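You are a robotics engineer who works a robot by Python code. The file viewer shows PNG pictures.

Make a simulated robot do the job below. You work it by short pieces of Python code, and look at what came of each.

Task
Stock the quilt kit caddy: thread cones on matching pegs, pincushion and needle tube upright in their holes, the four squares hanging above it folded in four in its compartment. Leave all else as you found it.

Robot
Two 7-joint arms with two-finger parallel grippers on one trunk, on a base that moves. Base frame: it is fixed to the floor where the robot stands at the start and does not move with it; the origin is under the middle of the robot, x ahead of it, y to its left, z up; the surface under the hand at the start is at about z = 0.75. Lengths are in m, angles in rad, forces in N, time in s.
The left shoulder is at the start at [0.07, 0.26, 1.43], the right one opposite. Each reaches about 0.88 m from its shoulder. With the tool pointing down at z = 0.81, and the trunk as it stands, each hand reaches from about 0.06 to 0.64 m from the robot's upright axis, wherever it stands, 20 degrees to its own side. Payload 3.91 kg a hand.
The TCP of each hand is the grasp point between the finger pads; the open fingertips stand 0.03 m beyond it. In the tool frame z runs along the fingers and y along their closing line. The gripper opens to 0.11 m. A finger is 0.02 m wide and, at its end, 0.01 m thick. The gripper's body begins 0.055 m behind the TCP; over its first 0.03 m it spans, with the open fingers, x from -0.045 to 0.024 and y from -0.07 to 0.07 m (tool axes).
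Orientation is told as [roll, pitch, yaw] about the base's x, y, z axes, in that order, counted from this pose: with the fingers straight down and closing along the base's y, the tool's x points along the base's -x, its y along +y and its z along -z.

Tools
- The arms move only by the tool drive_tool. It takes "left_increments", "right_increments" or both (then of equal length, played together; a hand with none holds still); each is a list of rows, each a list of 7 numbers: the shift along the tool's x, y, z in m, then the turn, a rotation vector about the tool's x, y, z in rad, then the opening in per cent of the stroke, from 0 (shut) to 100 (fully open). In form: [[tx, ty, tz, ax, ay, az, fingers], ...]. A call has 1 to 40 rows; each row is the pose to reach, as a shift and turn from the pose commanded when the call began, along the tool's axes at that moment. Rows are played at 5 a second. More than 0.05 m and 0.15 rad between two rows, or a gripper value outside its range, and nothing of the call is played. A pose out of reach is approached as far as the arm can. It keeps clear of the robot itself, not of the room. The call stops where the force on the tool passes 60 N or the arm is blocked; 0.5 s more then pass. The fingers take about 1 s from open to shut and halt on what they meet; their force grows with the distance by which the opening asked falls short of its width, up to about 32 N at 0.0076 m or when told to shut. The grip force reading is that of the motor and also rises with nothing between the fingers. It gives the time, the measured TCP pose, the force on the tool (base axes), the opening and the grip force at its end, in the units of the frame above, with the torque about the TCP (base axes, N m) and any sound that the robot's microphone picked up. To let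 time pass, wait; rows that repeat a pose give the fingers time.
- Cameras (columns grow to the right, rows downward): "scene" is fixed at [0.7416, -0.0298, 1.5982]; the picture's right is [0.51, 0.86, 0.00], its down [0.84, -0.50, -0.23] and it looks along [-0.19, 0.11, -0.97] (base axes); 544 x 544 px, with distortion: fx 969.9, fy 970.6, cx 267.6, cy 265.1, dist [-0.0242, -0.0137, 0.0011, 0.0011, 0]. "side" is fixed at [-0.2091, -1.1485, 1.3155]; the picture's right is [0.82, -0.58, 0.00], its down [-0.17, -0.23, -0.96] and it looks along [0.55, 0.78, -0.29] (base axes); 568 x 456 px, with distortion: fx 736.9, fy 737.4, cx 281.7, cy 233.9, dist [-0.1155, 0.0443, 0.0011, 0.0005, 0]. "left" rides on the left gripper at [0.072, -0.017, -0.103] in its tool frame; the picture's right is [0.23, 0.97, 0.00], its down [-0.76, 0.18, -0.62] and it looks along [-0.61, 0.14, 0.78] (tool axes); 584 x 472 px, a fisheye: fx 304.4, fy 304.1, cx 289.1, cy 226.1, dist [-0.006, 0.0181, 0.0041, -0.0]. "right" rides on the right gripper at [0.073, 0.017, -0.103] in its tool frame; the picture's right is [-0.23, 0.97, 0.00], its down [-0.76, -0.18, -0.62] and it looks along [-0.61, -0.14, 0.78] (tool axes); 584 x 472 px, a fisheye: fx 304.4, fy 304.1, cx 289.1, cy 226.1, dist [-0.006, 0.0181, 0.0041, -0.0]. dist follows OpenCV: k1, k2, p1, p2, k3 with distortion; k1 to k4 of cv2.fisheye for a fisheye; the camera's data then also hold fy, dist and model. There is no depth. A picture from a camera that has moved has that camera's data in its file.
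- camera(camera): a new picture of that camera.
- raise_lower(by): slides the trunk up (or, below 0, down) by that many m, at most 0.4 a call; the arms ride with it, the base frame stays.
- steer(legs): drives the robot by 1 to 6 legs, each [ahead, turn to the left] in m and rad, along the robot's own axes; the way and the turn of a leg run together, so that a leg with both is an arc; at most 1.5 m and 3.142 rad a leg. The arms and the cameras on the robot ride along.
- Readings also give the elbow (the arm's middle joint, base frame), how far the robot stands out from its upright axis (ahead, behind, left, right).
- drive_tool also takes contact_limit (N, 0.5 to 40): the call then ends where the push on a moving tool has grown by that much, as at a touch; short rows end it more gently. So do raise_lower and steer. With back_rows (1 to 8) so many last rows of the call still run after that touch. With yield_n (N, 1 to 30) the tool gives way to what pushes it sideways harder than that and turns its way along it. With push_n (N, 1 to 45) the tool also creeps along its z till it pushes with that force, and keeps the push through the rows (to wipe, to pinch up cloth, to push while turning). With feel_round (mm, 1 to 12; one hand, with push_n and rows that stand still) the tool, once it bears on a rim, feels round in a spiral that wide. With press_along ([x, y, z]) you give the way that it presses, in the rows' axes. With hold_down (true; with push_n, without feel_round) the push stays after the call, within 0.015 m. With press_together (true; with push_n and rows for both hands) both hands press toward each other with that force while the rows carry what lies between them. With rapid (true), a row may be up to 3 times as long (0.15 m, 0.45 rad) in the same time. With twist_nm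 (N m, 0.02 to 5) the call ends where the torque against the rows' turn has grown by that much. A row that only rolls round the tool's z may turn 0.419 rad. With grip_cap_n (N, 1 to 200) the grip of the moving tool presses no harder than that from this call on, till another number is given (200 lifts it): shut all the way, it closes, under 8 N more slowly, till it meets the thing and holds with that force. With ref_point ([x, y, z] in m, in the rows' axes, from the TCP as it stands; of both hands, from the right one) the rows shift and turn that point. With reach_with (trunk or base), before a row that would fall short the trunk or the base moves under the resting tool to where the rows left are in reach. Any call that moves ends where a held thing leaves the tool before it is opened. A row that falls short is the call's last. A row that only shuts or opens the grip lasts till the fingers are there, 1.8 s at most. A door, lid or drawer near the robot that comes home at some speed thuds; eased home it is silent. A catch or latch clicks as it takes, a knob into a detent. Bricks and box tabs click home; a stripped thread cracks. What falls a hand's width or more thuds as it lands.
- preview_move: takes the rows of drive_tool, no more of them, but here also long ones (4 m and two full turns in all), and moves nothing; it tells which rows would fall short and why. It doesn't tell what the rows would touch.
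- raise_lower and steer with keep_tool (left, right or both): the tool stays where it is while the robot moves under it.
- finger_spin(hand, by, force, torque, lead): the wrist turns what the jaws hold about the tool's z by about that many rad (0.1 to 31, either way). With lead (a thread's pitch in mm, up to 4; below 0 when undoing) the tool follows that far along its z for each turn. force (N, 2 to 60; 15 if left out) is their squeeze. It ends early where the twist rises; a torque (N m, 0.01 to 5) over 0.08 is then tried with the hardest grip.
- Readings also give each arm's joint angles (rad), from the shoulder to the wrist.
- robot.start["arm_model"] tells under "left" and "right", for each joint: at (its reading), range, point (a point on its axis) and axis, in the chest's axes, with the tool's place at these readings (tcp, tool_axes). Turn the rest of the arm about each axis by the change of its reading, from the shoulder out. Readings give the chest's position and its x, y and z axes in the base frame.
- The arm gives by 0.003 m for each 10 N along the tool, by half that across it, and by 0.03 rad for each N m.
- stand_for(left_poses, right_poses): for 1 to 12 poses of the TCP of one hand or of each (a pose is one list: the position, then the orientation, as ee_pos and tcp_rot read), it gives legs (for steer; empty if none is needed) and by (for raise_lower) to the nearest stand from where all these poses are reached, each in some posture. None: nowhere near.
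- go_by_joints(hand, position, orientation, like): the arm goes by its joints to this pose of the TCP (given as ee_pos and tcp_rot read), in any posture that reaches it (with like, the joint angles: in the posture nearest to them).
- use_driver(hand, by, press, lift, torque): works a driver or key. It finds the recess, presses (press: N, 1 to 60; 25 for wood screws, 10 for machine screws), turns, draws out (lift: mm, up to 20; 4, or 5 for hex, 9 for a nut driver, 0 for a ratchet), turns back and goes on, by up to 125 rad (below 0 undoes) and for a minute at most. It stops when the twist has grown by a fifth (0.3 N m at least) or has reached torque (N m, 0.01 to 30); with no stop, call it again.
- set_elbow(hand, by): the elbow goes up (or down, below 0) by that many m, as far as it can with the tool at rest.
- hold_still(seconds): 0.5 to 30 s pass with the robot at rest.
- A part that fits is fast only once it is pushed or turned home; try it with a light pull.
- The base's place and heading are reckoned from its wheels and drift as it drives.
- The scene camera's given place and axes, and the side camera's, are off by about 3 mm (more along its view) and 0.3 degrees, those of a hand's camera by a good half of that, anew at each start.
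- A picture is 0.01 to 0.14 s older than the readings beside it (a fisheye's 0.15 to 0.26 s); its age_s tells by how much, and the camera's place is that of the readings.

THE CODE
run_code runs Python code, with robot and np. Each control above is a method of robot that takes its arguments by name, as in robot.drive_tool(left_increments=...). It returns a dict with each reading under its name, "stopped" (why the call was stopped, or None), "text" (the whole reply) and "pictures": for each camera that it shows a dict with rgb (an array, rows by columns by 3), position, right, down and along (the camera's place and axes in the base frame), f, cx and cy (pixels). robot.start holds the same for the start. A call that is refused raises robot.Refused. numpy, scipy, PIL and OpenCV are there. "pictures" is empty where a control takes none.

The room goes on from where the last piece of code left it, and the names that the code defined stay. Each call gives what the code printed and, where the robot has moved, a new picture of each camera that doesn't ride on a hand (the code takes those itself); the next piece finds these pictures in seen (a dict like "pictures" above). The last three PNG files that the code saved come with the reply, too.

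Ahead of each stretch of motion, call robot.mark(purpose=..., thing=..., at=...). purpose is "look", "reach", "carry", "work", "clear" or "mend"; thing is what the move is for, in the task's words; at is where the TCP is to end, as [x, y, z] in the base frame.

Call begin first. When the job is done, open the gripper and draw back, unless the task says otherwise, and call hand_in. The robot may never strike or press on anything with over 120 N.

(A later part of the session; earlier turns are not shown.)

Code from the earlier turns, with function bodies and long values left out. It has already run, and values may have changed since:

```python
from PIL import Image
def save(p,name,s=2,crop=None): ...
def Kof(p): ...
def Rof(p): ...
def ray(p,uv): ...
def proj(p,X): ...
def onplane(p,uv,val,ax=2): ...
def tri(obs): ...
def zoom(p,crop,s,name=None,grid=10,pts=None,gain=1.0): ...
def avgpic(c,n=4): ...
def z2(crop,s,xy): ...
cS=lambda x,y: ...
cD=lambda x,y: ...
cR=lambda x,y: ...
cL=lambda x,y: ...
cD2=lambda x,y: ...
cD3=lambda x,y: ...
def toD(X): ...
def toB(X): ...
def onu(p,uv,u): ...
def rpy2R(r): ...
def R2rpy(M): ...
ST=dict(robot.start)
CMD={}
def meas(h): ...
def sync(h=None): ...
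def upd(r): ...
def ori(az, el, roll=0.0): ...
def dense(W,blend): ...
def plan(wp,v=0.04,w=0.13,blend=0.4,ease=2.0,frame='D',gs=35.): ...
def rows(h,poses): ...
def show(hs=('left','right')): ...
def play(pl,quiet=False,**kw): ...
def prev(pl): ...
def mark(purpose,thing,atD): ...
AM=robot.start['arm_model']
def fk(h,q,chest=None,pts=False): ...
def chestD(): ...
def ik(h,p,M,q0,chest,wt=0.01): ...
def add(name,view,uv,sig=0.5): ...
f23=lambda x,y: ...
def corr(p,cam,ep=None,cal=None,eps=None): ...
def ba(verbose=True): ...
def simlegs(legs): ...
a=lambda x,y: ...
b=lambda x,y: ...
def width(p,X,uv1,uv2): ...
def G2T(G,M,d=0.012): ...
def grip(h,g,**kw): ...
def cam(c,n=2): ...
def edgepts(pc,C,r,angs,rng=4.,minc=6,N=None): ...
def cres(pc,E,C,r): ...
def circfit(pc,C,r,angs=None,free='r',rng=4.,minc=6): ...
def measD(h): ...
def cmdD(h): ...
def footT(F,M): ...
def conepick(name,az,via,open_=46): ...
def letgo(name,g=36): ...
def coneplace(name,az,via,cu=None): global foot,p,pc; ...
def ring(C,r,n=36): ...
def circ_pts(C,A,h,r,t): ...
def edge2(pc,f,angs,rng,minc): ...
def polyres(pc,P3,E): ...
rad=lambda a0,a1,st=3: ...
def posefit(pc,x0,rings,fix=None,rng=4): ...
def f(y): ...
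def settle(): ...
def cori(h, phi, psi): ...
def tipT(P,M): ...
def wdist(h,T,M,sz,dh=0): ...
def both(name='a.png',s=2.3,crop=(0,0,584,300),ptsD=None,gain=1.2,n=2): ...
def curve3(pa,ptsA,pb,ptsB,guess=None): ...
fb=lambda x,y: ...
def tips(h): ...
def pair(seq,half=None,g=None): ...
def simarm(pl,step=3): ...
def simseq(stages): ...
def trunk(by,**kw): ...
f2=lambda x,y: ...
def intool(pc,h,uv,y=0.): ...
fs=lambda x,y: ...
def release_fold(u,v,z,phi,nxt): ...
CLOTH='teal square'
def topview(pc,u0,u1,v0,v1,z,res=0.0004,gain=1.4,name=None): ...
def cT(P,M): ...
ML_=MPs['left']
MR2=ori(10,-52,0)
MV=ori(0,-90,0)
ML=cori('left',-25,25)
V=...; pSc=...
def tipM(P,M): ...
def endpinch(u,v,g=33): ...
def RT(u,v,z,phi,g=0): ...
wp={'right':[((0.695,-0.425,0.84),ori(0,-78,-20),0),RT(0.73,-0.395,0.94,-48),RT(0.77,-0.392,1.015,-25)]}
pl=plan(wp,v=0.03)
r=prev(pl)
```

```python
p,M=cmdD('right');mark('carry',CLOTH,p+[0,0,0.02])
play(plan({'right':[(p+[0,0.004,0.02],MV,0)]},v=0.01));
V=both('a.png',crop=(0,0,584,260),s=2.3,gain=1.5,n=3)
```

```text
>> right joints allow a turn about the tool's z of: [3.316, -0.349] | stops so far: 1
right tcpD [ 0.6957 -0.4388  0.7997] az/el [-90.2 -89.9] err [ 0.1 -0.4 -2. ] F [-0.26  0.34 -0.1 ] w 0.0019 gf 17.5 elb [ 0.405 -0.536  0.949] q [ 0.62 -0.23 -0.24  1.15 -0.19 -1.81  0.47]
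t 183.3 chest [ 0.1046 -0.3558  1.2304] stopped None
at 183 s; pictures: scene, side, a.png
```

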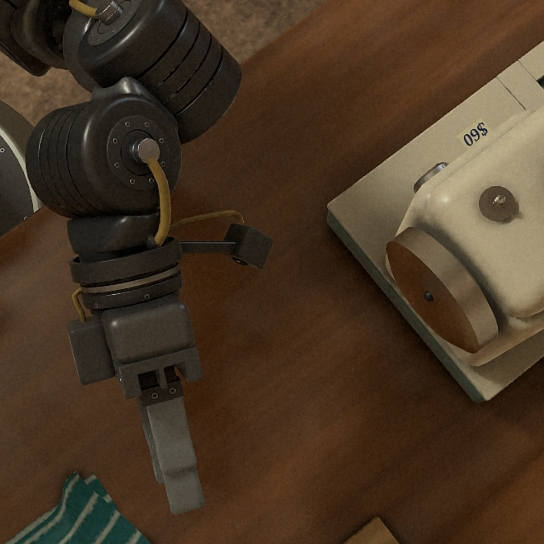

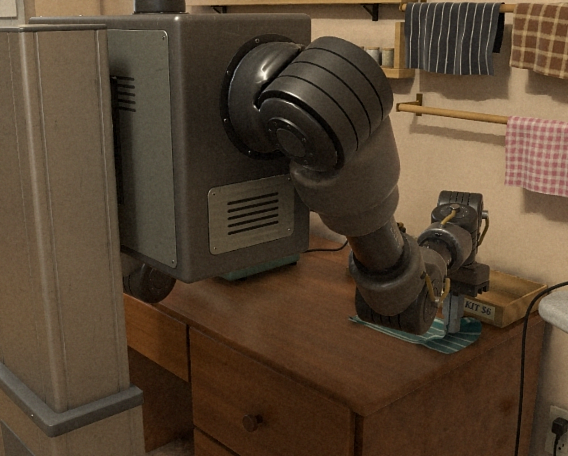

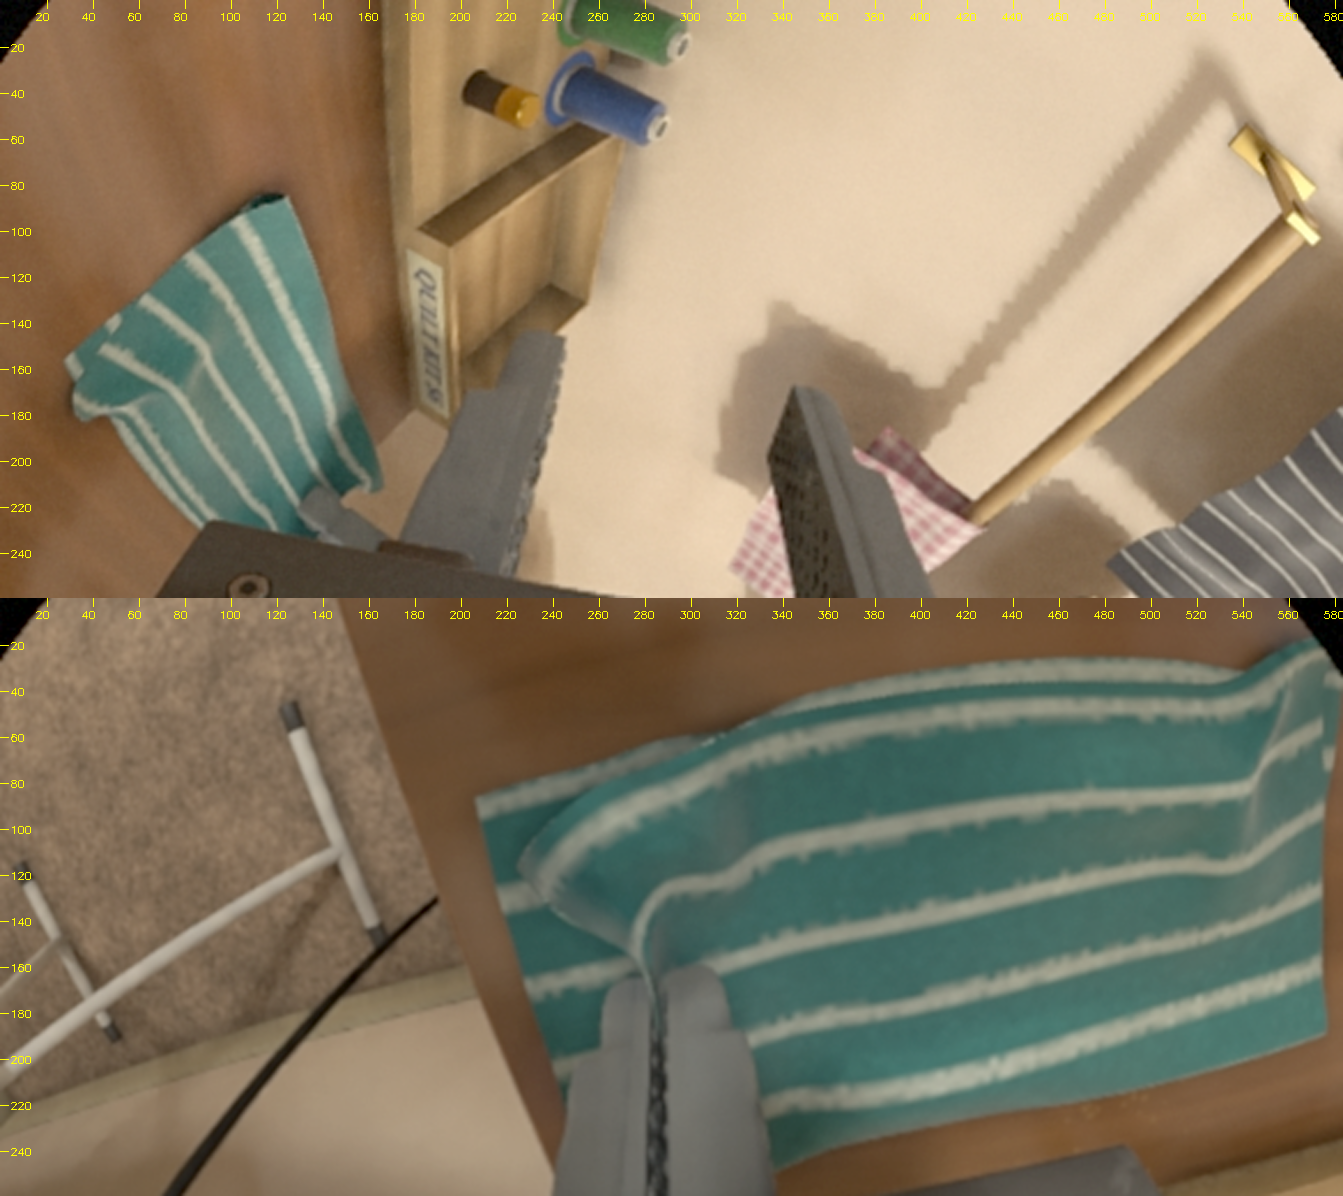

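```python
c,C=chestD()
for sz in (1.23,1.32,1.42):
  for u in (0.50,0.55):
    for az_,el in ((90,-15),(90,-30),(80,-25)):
        M=ori(az_,el,-90);T=tipT((u,-0.487,0.752),M);best=None
        for q0 in ([0.3,0.25,-1.0,1.1,-0.05,-0.3,-0.6],[0.1,0.5,-0.3,1.3,-1.0,-0.3,-1.3],[0.3,0.7,-1.3,1.3,-0.3,-1.2,0]):
            q,e,PP=ik('right',T,M,np.array(q0),(np.r_[c[:2],sz],C),wt=0.03)
            rg=np.array(AM['right']['range']);mg=np.minimum(q-rg[:,0],rg[:,1]-q).min()
            if best is None or (e<0.002 and mg>best[0]): best=(mg,q,e,PP)
        print(sz,u,az_,el,best[1].round(2),round(best[2],3),'elb',best[3][3].round(2),'j5',best[3][4].round(2),'wr',best[3][5].round(2))
pr,prc=cam('right');print('desk right edge',toD(onplane(prc,[f23(340,600-598),f23(420,800-598),f23(500,1020-598),f23(560,1190-598)],0.75)))
```

```text
1.23 0.5 90 -15 [ 0.67  0.78 -1.48  1.5  -0.34  0.65 -1.08] 0.0 elb [ 0.34 -0.87  1.  ] j5 [ 0.48 -0.75  0.87] wr [ 0.5  -0.7   0.81]
1.23 0.5 90 -30 [ 0.69  0.81 -1.37  1.68 -0.57  0.29 -1.05] 0.0 elb [ 0.34 -0.88  1.02] j5 [ 0.49 -0.73  0.92] wr [ 0.5  -0.68  0.86]
1.23 0.5 80 -25 [ 0.46  0.83 -1.16  1.73 -0.47  0.24 -1.05] 0.0 elb [ 0.29 -0.88  0.99] j5 [ 0.45 -0.74  0.89] wr [ 0.47 -0.68  0.84]
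1.23 0.55 90 -15 [ 0.78  0.71 -1.56  1.34 -0.3   0.75 -1.02] 0.0 elb [ 0.37 -0.85  1.01] j5 [ 0.52 -0.74  0.87] wr [ 0.55 -0.7   0.81]
1.23 0.55 90 -30 [ 0.79  0.74 -1.41  1.52 -0.59  0.39 -1.04] 0.0 elb [ 0.37 -0.86  1.02] j5 [ 0.53 -0.73  0.92] wr [ 0.55 -0.68  0.86]
1.23 0.55 80 -25 [ 0.57  0.76 -1.18  1.58 -0.52  0.32 -1.04] 0.0 elb [ 0.32 -0.87  0.99] j5 [ 0.49 -0.74  0.89] wr [ 0.52 -0.68  0.84]
1.32 0.5 90 -15 [ 0.63  0.6  -1.58  1.11 -0.26  0.86 -1.18] 0.0 elb [ 0.35 -0.81  1.05] j5 [ 0.48 -0.73  0.87] wr [ 0.5  -0.7   0.81]
1.32 0.5 90 -30 [ 0.69  0.68 -1.58  1.36 -0.39  0.46 -1.14] 0.0 elb [ 0.35 -0.84  1.08] j5 [ 0.49 -0.72  0.92] wr [ 0.5  -0.68  0.86]
1.32 0.5 80 -25 [ 0.47  0.7  -1.32  1.39 -0.36  0.42 -1.17] 0.0 elb [ 0.3  -0.85  1.05] j5 [ 0.44 -0.73  0.9 ] wr [ 0.47 -0.68  0.84]
1.32 0.55 90 -15 [ 0.71  0.5  -1.68  0.9  -0.18  0.98 -1.06] 0.0 elb [ 0.38 -0.78  1.06] j5 [ 0.52 -0.73  0.87] wr [ 0.55 -0.7   0.81]
1.32 0.55 90 -30 [ 0.73  0.59 -1.49  1.17 -0.53  0.54 -1.2 ] 0.0 elb [ 0.38 -0.81  1.07] j5 [ 0.54 -0.72  0.93] wr [ 0.55 -0.68  0.86]
1.32 0.55 80 -25 [ 0.58  0.63 -1.37  1.23 -0.38  0.51 -1.14] 0.0 elb [ 0.34 -0.82  1.05] j5 [ 0.49 -0.73  0.9 ] wr [ 0.52 -0.68  0.84]
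1.42 0.5 90 -15 [ 0.52  0.18 -1.74  0.2   0.    1.32 -1.06] 0.006 elb [ 0.35 -0.66  1.09] j5 [ 0.46 -0.7   0.89] wr [ 0.49 -0.7   0.82]
1.42 0.5 90 -30 [ 0.63  0.43 -1.72  0.82 -0.24  0.74 -1.19] 0.0 elb [ 0.36 -0.76  1.13] j5 [ 0.48 -0.7   0.93] wr [ 0.5  -0.68  0.86]
1.42 0.5 80 -25 [ 0.5   0.46 -1.57  0.85 -0.13  0.73 -1.15] 0.0 elb [ 0.33 -0.77  1.11] j5 [ 0.44 -0.71  0.91] wr [ 0.47 -0.68  0.85]
1.42 0.55 90 -15 [ 0.58  0.17 -1.75  0.19  0.    1.26 -1.01] 0.02 elb [ 0.37 -0.66  1.1 ] j5 [ 0.49 -0.69  0.91] wr [ 0.53 -0.69  0.84]
1.42 0.55 90 -30 [ 0.69  0.28 -1.95  0.52  0.04  0.94 -0.89] 0.0 elb [ 0.39 -0.71  1.13] j5 [ 0.51 -0.69  0.93] wr [ 0.55 -0.68  0.86]
1.42 0.55 80 -25 [ 0.59  0.33 -1.77  0.58  0.09  0.88 -0.89] 0.0 elb [ 0.36 -0.72  1.11] j5 [ 0.47 -0.7   0.91] wr [ 0.52 -0.68  0.85]
desk right edge [[ 0.5906 -0.4838  0.75  ]
 [ 0.6404 -0.4818  0.75  ]
 [ 0.7002 -0.4834  0.75  ]
 [ 0.7614 -0.4876  0.75  ]]
at 183 s; pictures: none, as the robot has not moved
```

```python
p,M=cmdD('right');mark('mend',CLOTH,(0.696,-0.452,0.786))
play(plan({'right':[((0.6955,-0.449,0.7855),MV,0)]},v=0.012),quiet=True)
p,M=CMD['right'];d=toB([0,-0.016,0])
play({'right':[(p+d*t,M,g) for t,g in((0.25,8),(0.55,14),(1.0,16),(1.3,16))]},quiet=True)
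MS=ori(0,-55,0);P=np.array([0.668,-0.362,0.751])
pl=plan({'right':[((0.692,-0.468,0.815),ori(0,-84,0),30),(cT(P+[0,-0.015,0.035],MS),MS,95),(cT(P+[0,0,0.007],MS),MS,100)]},v=0.03);r=prev(pl);assert 'every row' in r['text']
play(pl)
pr,prc=cam('right');pl_,plc=cam('left')
Image.fromarray(np.vstack([topview(c_,0.60,0.77,-0.50,-0.20,0.753,res=0.0003,gain=1.7) for c_ in (prc,plc)])).save('b.png')
```

```text
>> right joints allow a turn about the tool's z of: [2.967, -0.698] | stops so far: 1
>> right joints allow a turn about the tool's z of: [3.665, -0.349] | stops so far: 1
8 rows: every row is in reach
>> right joints allow a turn about the tool's z of: [2.094, -6.283] | stops so far: 1
right tcpD [ 0.658  -0.3624  0.7856] az/el [ -0.6 -55.2] err [-0.1 -0.4 -2.1] F [-0.28  0.14  0.  ] w 0.1091 gf 0.1 elb [ 0.38  -0.622  0.918] q [ 0.56  0.06 -1.08  1.51  0.01 -1.42  1.03]
t 187.4 chest [ 0.1046 -0.3556  1.2304] stopped None
at 187 s; pictures: scene, side, b.png
```

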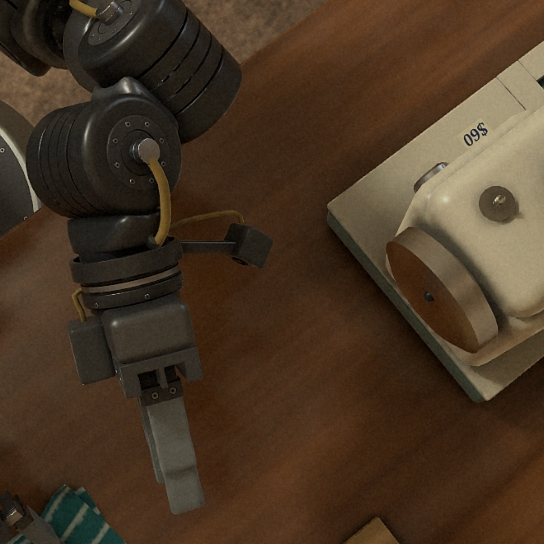

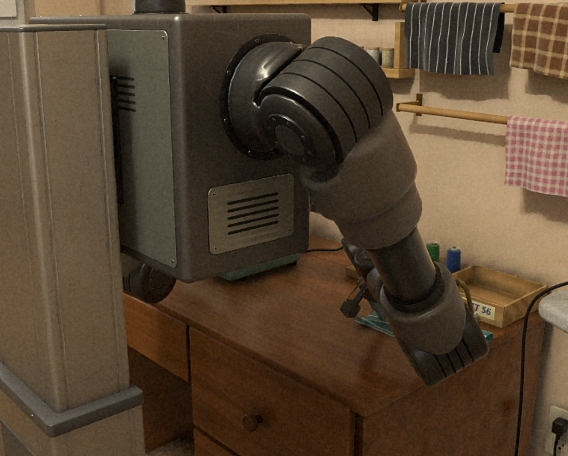

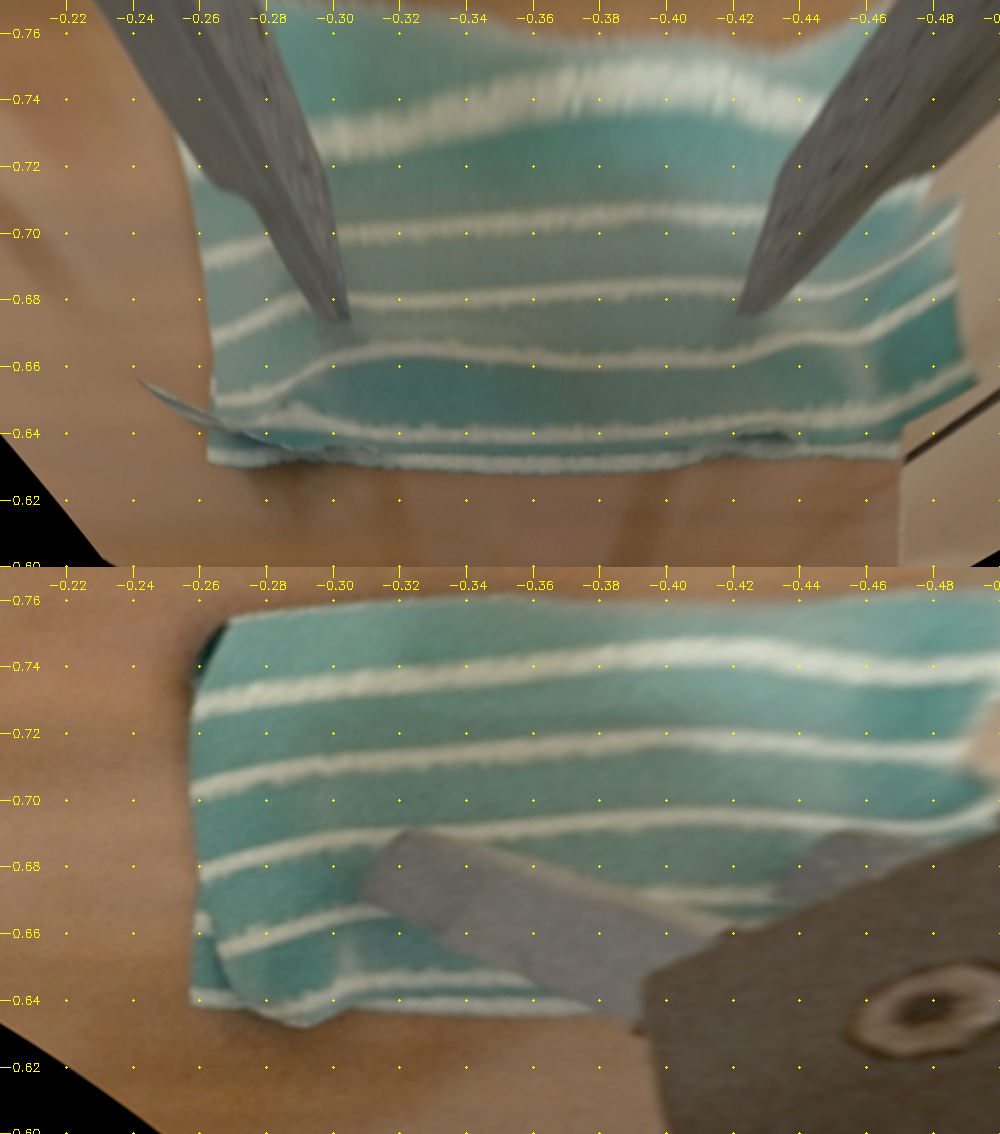

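```python
show()
```

```text
left tcpD [ 0.6804 -0.169   0.967 ] az/el [-26.9 -22.6] err [ 0.3  1.  -3. ] F [-0.53  0.58  0.4 ] w 0.0479 gf 0.1 elb [ 0.309 -0.041  0.876] q [ 0.25  0.15  0.19  2.12 -1.16 -0.87 -0.5 ]
right tcpD [ 0.658  -0.3624  0.7856] az/el [ -0.6 -55.2] err [-0.1 -0.4 -2.1] F [-0.28  0.14  0.  ] w 0.1091 gf 0.1 elb [ 0.38  -0.622  0.918] q [ 0.56  0.06 -1.08  1.51  0.01 -1.42  1.03]
t 187.4 chest [ 0.1046 -0.3556  1.2304] stopped None
at 187 s; pictures: none, as the robot has not moved
```

```python
PC=both('a.png',s=1.5,crop=(0,0,584,472))
p,pc=cam('scene');Image.fromarray(p['rgb']).resize((900,900)).save('b.png')
p2,pc2=cam('side');Image.fromarray(p2['rgb']).resize((1136,912)).save('c.png')
```

```text
at 187 s; pictures: a.png, b.png, c.png
```

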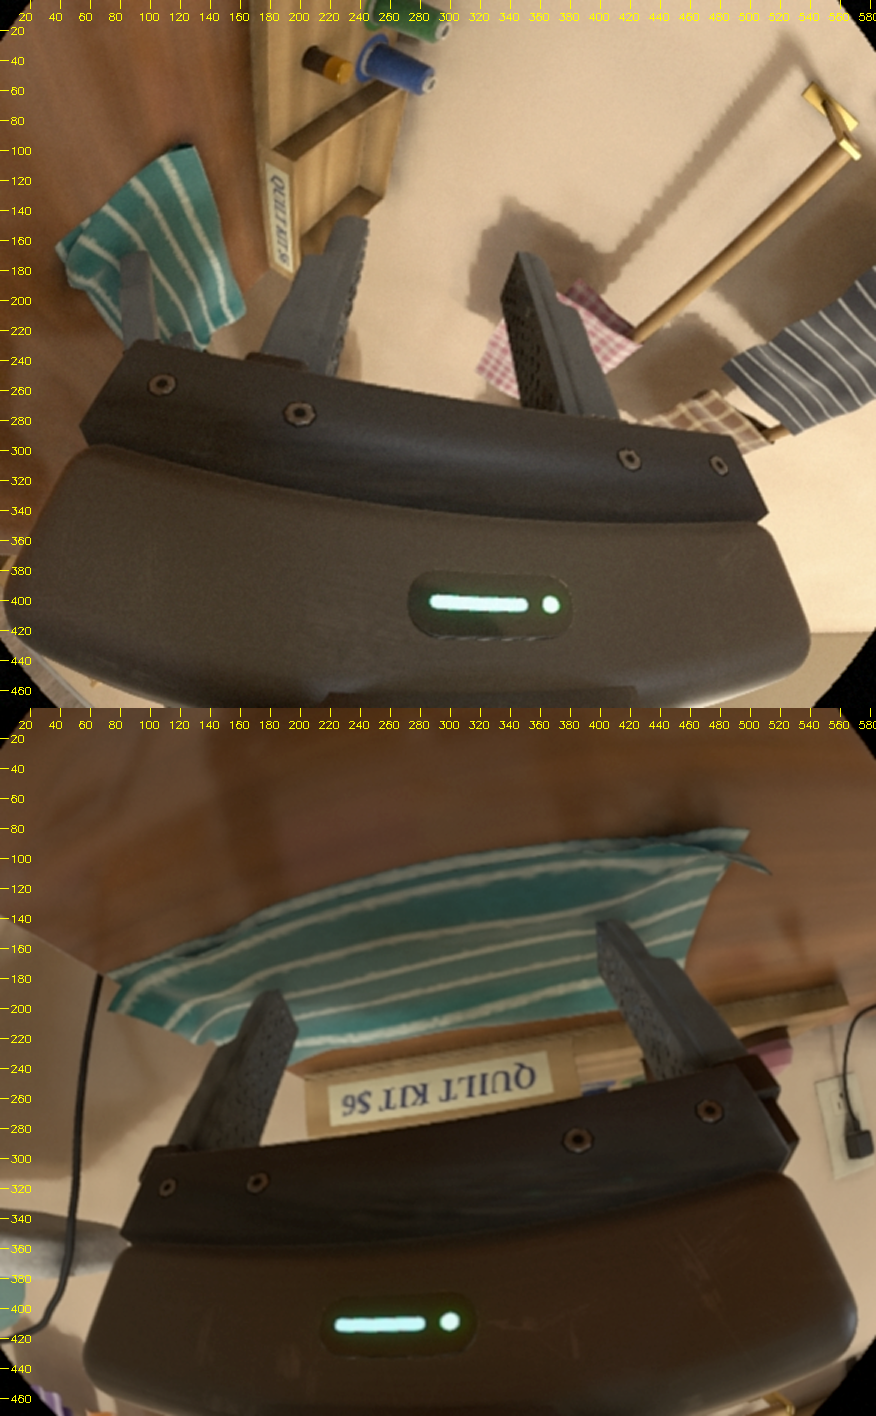

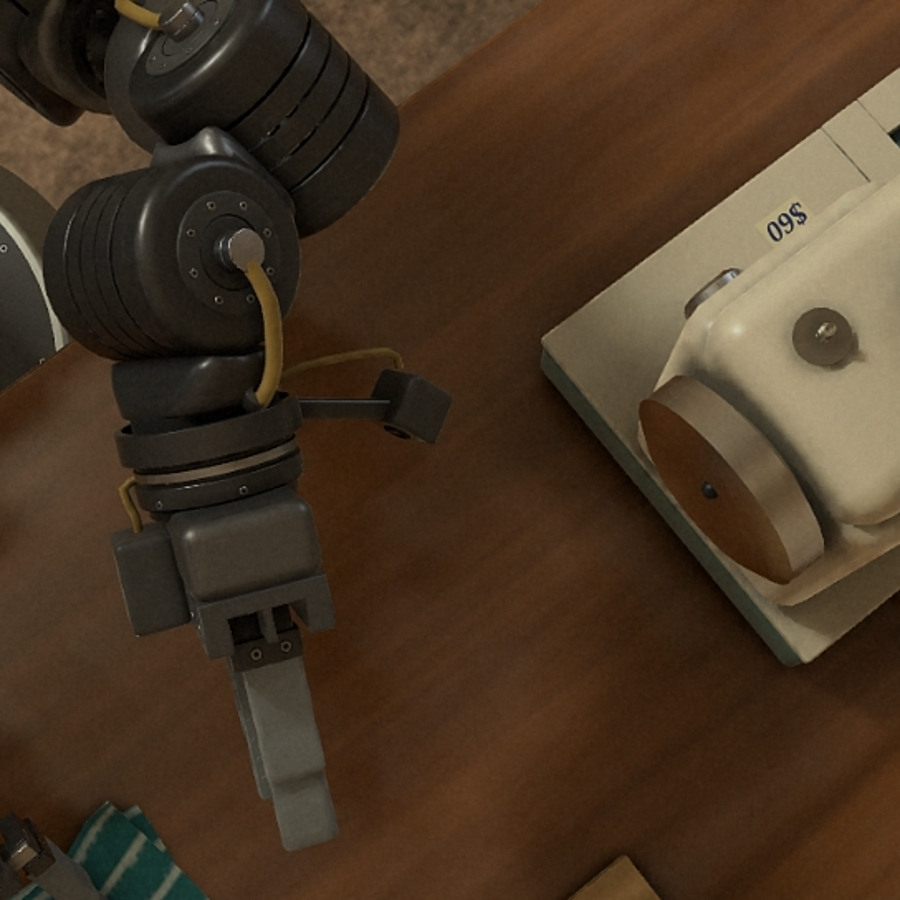

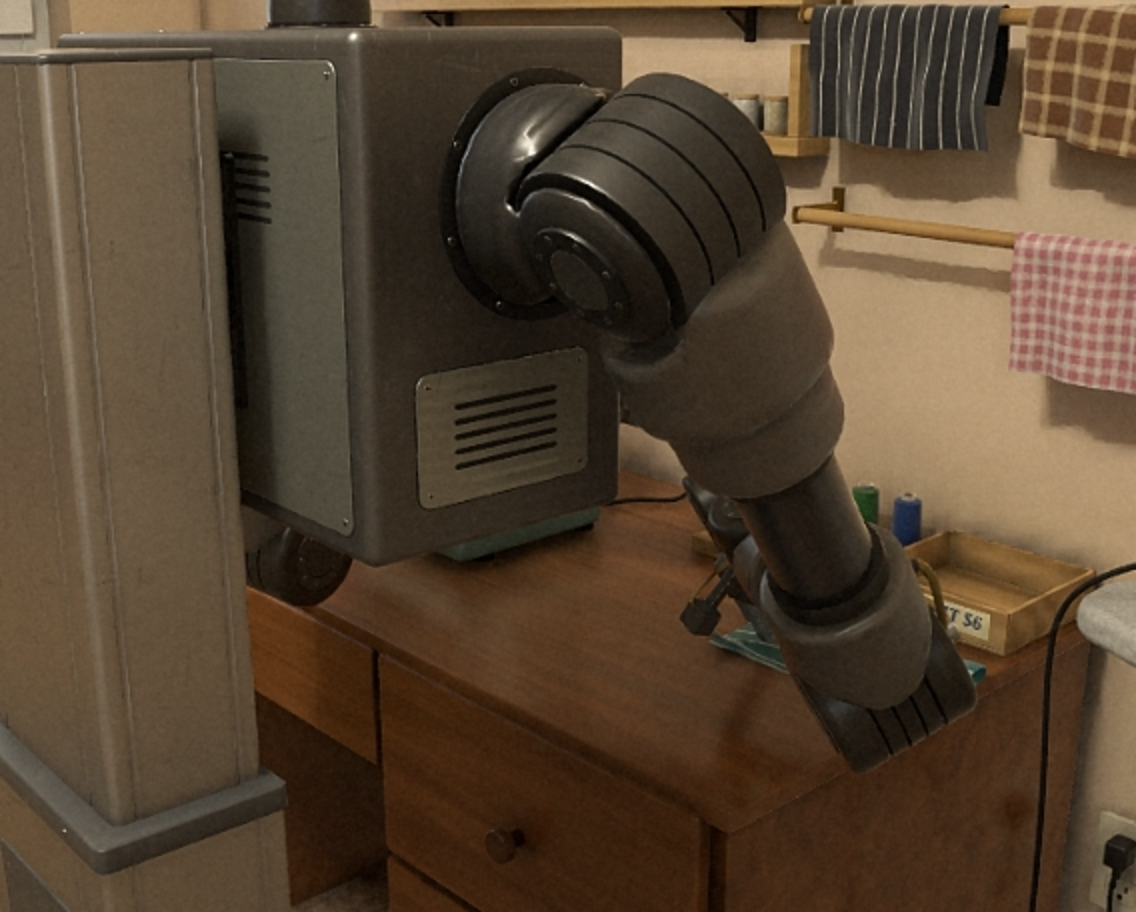

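```python
a=topview(PC['right'],0.58,0.80,-0.54,-0.22,0.753,res=0.0004)
b=topview(PC['left'],0.58,0.80,-0.54,-0.22,0.753,res=0.0004)
Image.fromarray(np.vstack([a,b])).save('a.png')
p0=cmdD('right')[0];print(p0)
pl=plan({'right':[(p0+[0,0,-0.008],MS,100),(p0+[-0.16,-0.022,-0.008],MS,100)]},v=0.03,blend=0.0);prev(pl)
simarm(pl)
```

```text
[ 0.6582 -0.362   0.7877]
8 rows: every row is in reach
right 2 tcp [ 0.61  -0.369  0.78 ] wr [ 0.501 -0.369  0.935] el [ 0.37 -0.65  0.91] [ 0.54  0.13 -1.21  1.66  0.07 -1.49  1.11] 0.0
right 5 tcp [ 0.526 -0.38   0.78 ] wr [ 0.417 -0.38   0.935] el [ 0.37 -0.69  0.92] [ 0.6   0.24 -1.49  1.89  0.12 -1.63  1.34] 0.0
right 7 tcp [ 0.498 -0.384  0.78 ] wr [ 0.389 -0.384  0.935] el [ 0.38 -0.69  0.93] [ 0.63  0.26 -1.6   1.96  0.12 -1.67  1.44] 0.0
at 187 s; pictures: scene, side, a.png
```

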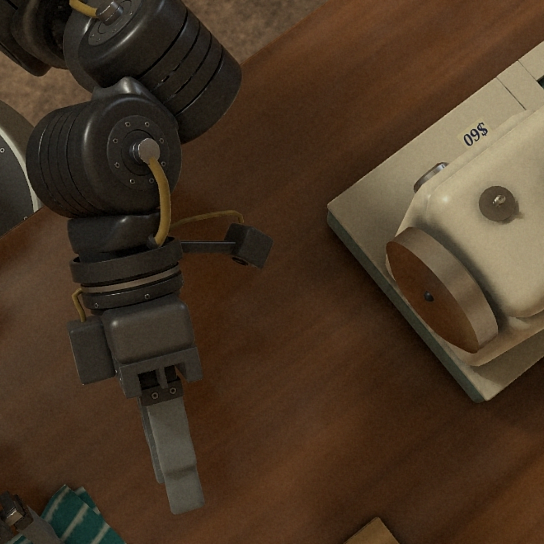

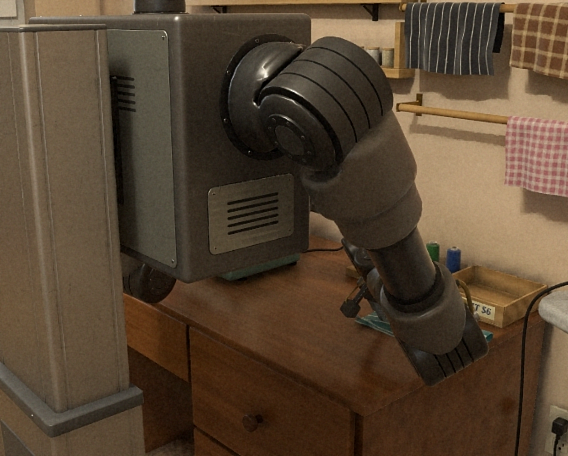

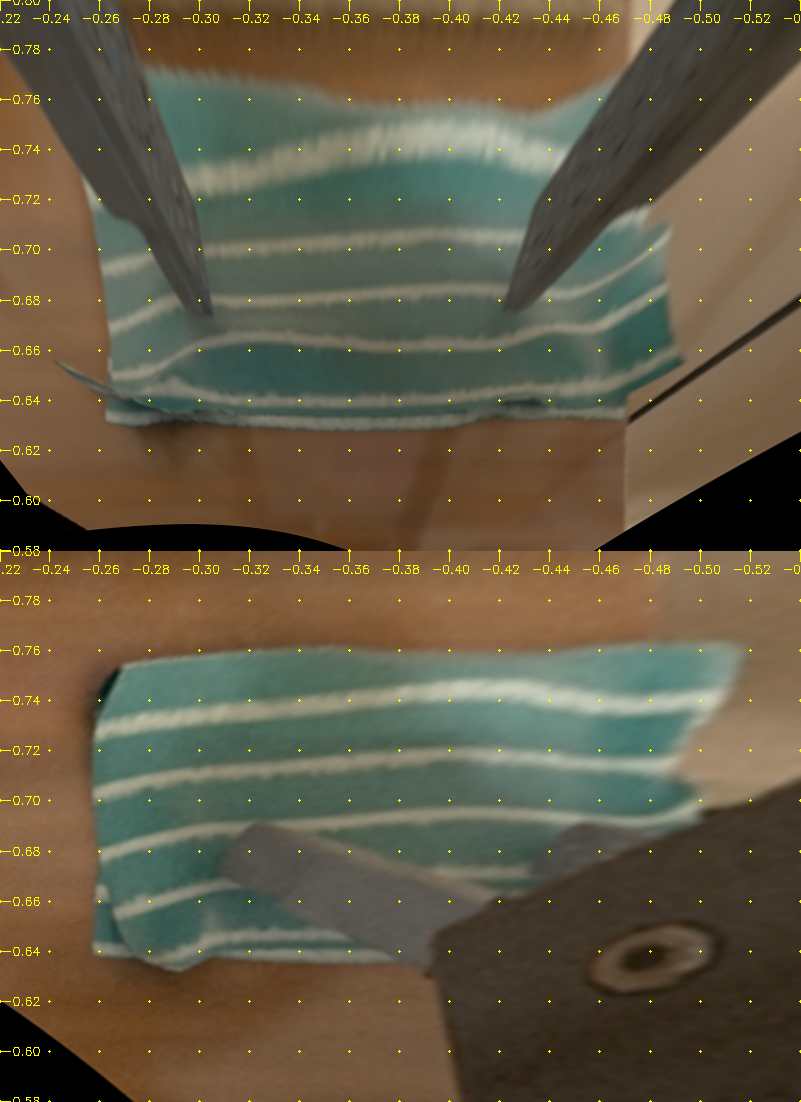

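```python
mark('work',CLOTH,p0+[-0.16,-0.022,-0.01])
r=play(plan({'right':[(p0+[0,0,-0.016],MS,100)]},v=0.003,ease=0),contact_limit=1.5)
p1=measD('right')[0];print(p1)
```

```text
>> right joints allow a turn about the tool's z of: [1.92, -6.283] | stops so far: 1 | stopped in row 3 (right hand): the force on the tool changed by as much as was asked; the commanded pose now lies on the row's line, as far along as the tool got
right tcpD [ 0.6583 -0.3617  0.7823] az/el [ -0.2 -55.2] err [0. 0. 0.] F [-0.3   0.04  0.7 ] w 0.1091 gf 0.0 elb [ 0.379 -0.621  0.918] q [ 0.56  0.05 -1.08  1.5   0.01 -1.41  1.03]
t 188.5 chest [ 0.1046 -0.3558  1.2303] stopped stopped in row 3 (right hand): the force on the tool changed by as much as was asked; the commanded pose now lies on the row's line, as far along as the tool got
[ 0.6583 -0.3617  0.7823]
at 189 s; pictures: scene, side
```

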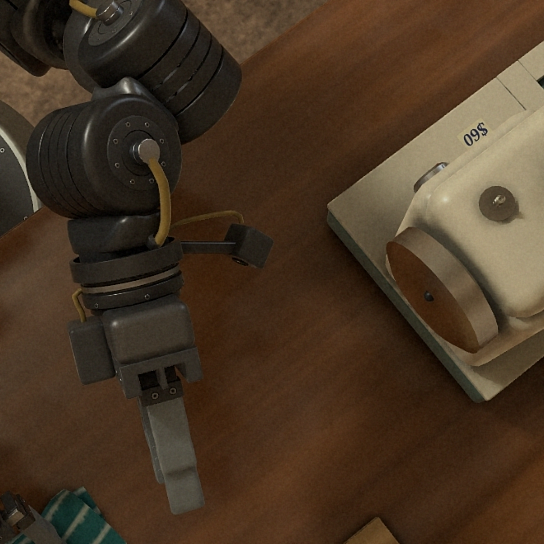

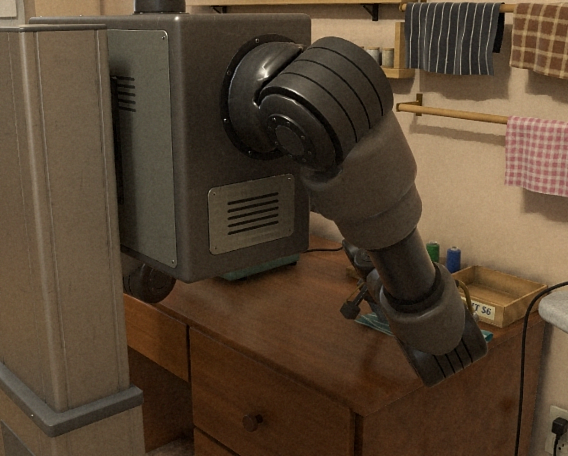

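```python
pa=[float(x) for x in MS.T@np.array([0,0,-1.])]
pl=plan({'right':[(p1+[-0.05,-0.007,-0.0005],MS,100)]},v=0.012,ease=1.0)
try:
    r=play(pl,push_n=2.5,press_along=pa)
except robot.Refused as e:
    print('refused',e)
PC={h:cam(h)[1] for h in('left','right')}
a=topview(PC['right'],0.53,0.75,-0.54,-0.22,0.753,res=0.0004)
b=topview(PC['left'],0.53,0.75,-0.54,-0.22,0.753,res=0.0004)
Image.fromarray(np.vstack([a,b])).save('a.png')
```

```text
>> right joints allow a turn about the tool's z of: [2.793, -6.283] | stops so far: 1
right tcpD [ 0.6085 -0.3693  0.7819] az/el [  0.1 -54.9] err [0. 0. 0.] F [ 1.08 -0.25  4.1 ] w 0.1091 gf 0.1 elb [ 0.369 -0.65   0.912] q [ 0.55  0.14 -1.21  1.67  0.08 -1.49  1.1 ]
t 190.2 chest [ 0.1044 -0.3559  1.2304] stopped None
at 190 s; pictures: scene, side, a.png
```

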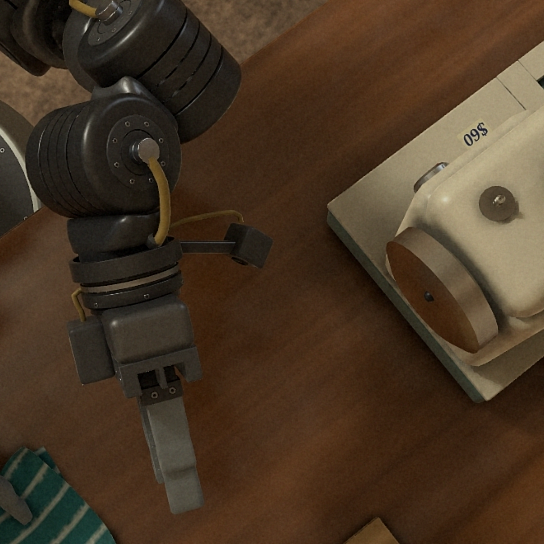

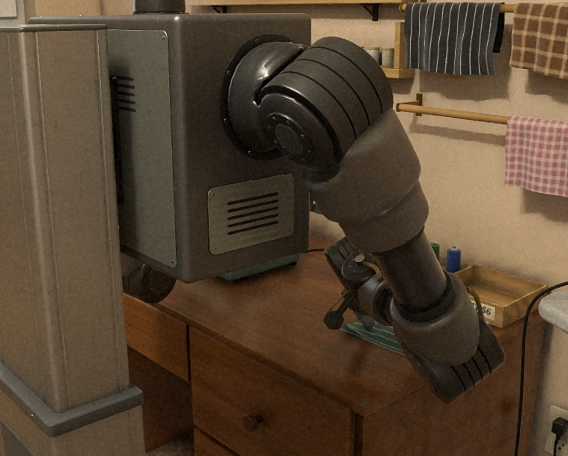

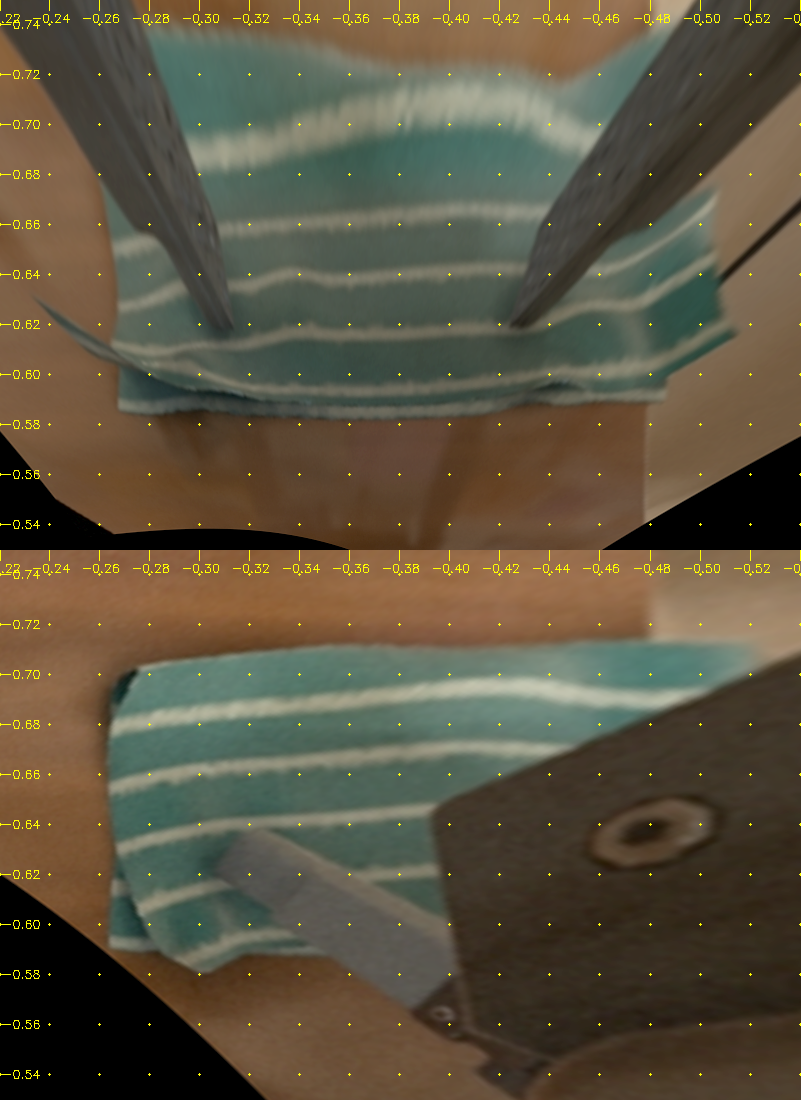

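```python
p1=measD('right')[0]
pl=plan({'right':[(p1+[-0.11,-0.020,0.0],MS,100)]},v=0.016,ease=1.0)
r=play(pl,push_n=2.0,press_along=pa)
PC=both('b.png',s=1.5,crop=(0,0,584,320))
a=topview(PC['right'],0.42,0.64,-0.56,-0.24,0.753,res=0.0004)
p,pc=cam('scene');b=topview(pc,0.42,0.64,-0.56,-0.24,0.753,res=0.0004)
Image.fromarray(np.vstack([a,b])).save('a.png')
```

```text
>> right joints allow a turn about the tool's z of: [2.094, -5.061] | stops so far: 1
right tcpD [ 0.4983 -0.3891  0.7818] az/el [  0.1 -54.9] err [0. 0. 0.] F [0.78 0.5  4.  ] w 0.1091 gf 0.1 elb [ 0.382 -0.7    0.931] q [ 0.64  0.27 -1.61  1.97  0.15 -1.68  1.43]
t 192.4 chest [ 0.1045 -0.3558  1.2304] stopped None
at 192 s; pictures: scene, side, b.png, a.png
```

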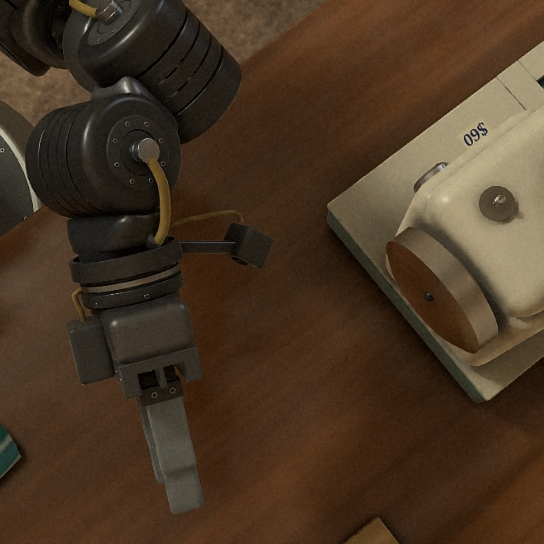

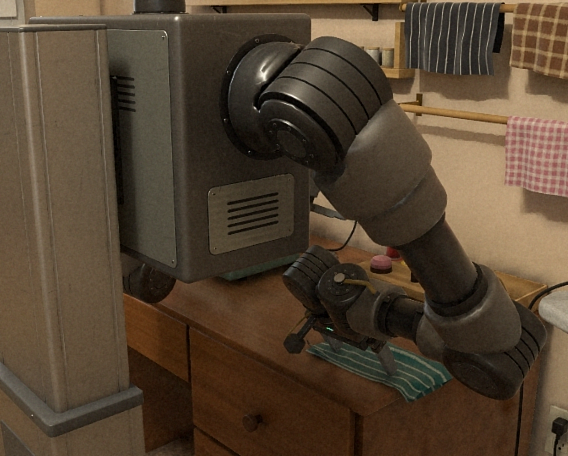

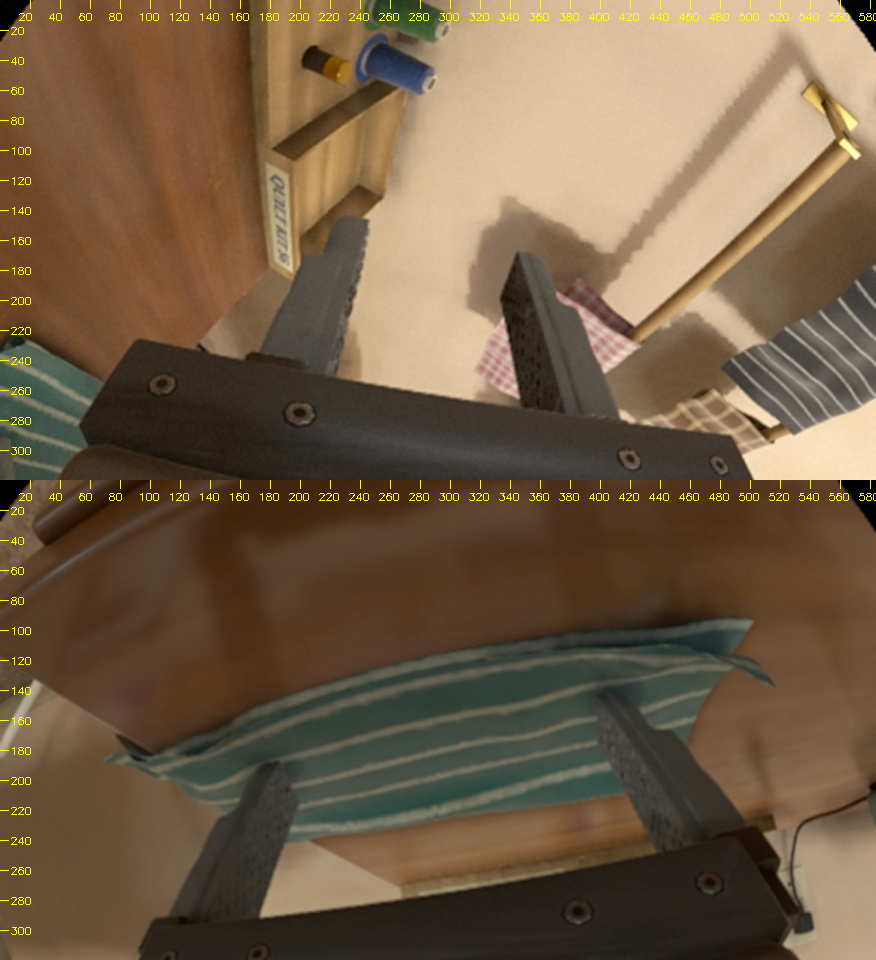

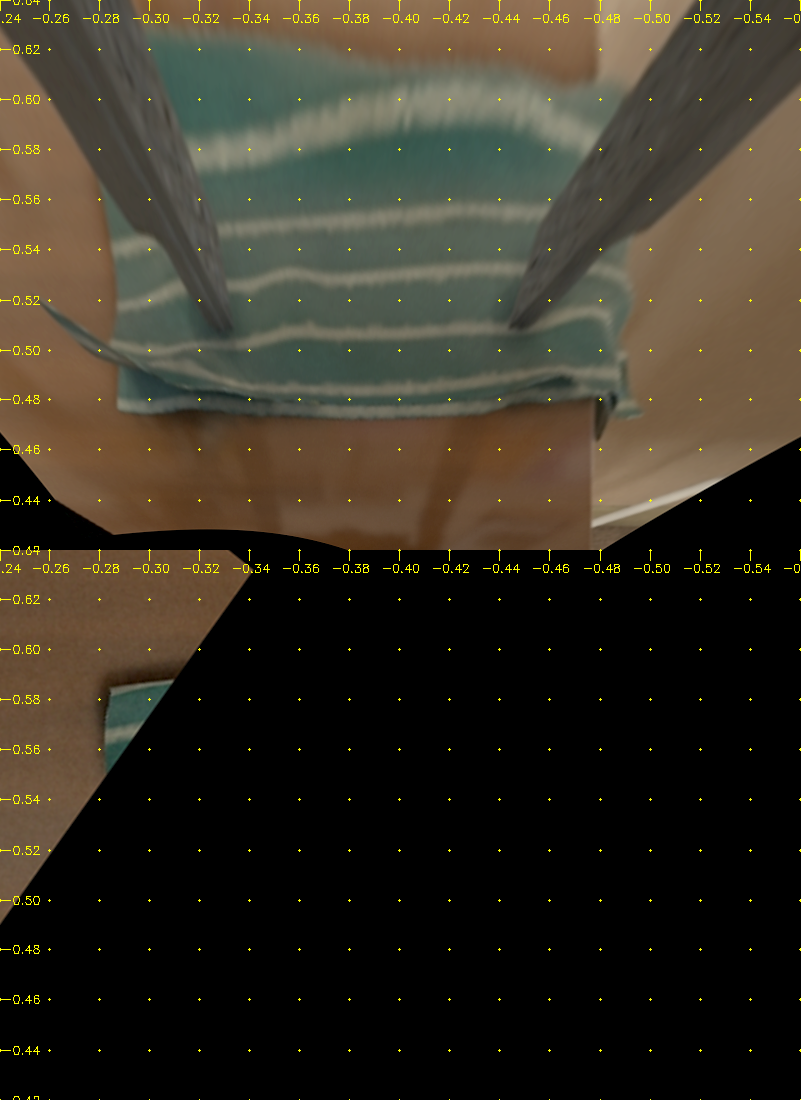

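```python
p2,pc2=cam('side',4)
pts=[(u,-0.478,0.75) for u in np.arange(0.42,0.66,0.02)]
zoom(p2,(340,330,480,430),8,'a.png',gain=1.5,pts=proj(pc2,toB(np.array(pts))))
print(toD(pc2['position']))
```

```text
[-0.3603 -1.1034  1.3154]
at 192 s; pictures: a.png
```

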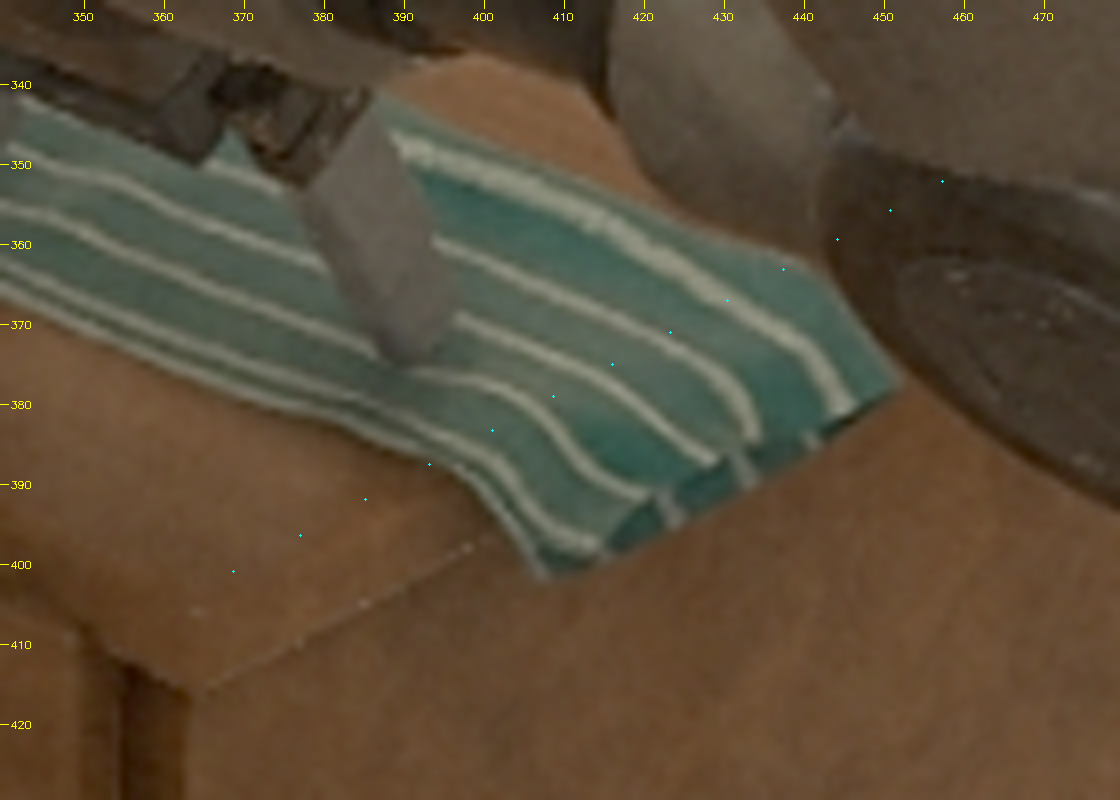

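```python
for px,u in [((408,402),0.476),((424.5,395),0.508),((433.5,390.5),0.533),((452,377),0.588),((421,391.5),0.508),((429,387),0.53),((433.5,384.5),0.55),((414,398),0.485),((398,397.5),0.47)]:
    print(px,u,onu(pc2,px,u))
```

```text
(408, 402) 0.476 [ 0.476  -0.5107  0.7392]
(424.5, 395) 0.508 [ 0.508  -0.5186  0.7419]
(433.5, 390.5) 0.533 [ 0.533  -0.5182  0.74  ]
(452, 377) 0.588 [ 0.588  -0.5159  0.7428]
(421, 391.5) 0.508 [ 0.508  -0.5116  0.7454]
(429, 387) 0.53 [ 0.53   -0.5112  0.7447]
(433.5, 384.5) 0.55 [ 0.55   -0.5062  0.7397]
(414, 398) 0.485 [ 0.485  -0.5151  0.7444]
(398, 397.5) 0.47 [ 0.47   -0.4956  0.7434]
at 192 s; pictures: none, as the robot has not moved
```

```python
pr,prc=cam('right',4)
zoom(pr,(50,140,200,230),7,'a.png',gain=1.6)
print(toD(prc['position']))
for el in(0,-10,-20):
  for zc in (1.23,):
    M=ori(90,el,-90)
    q0=np.array(ST['right_joint angles'])
    best=None
    for k in range(12):
        qq=q0+np.random.randn(7)*(0.7 if k else 0)
        q,e,PP=ik('right',tipT((0.53,-0.484,0.752),M),M,qq,chestD(),wt=0.02)
        if e<0.002 and (best is None or np.abs(q-q0).sum()<best[0]): best=(np.abs(q-q0).sum(),q,PP)
    print(el,best[1].round(2),best[2][3].round(3),best[2][5].round(3))
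print(np.array(AM['right']['range']).round(2))
```

```text
[ 0.3794 -0.372   0.8243]
0 [ 0.77  0.59 -1.98  1.11  0.61  1.03 -0.5 ] [ 0.378 -0.815  0.986] [ 0.53  -0.704  0.752]
-10 [ 0.73  0.71 -1.58  1.34 -0.2   0.83 -1.01] [ 0.359 -0.85   1.002] [ 0.53  -0.701  0.79 ]
-20 [ 1.01  0.72 -2.03  1.49  0.1   0.61 -0.78] [ 0.403 -0.857  1.057] [ 0.53  -0.691  0.827]
[[-1.15  2.97]
 [-0.4   2.57]
 [-2.57  2.57]
 [ 0.03  2.51]
 [-1.47  1.47]
 [-2.01  2.01]
 [-3.    3.  ]]
at 192 s; pictures: a.png
```

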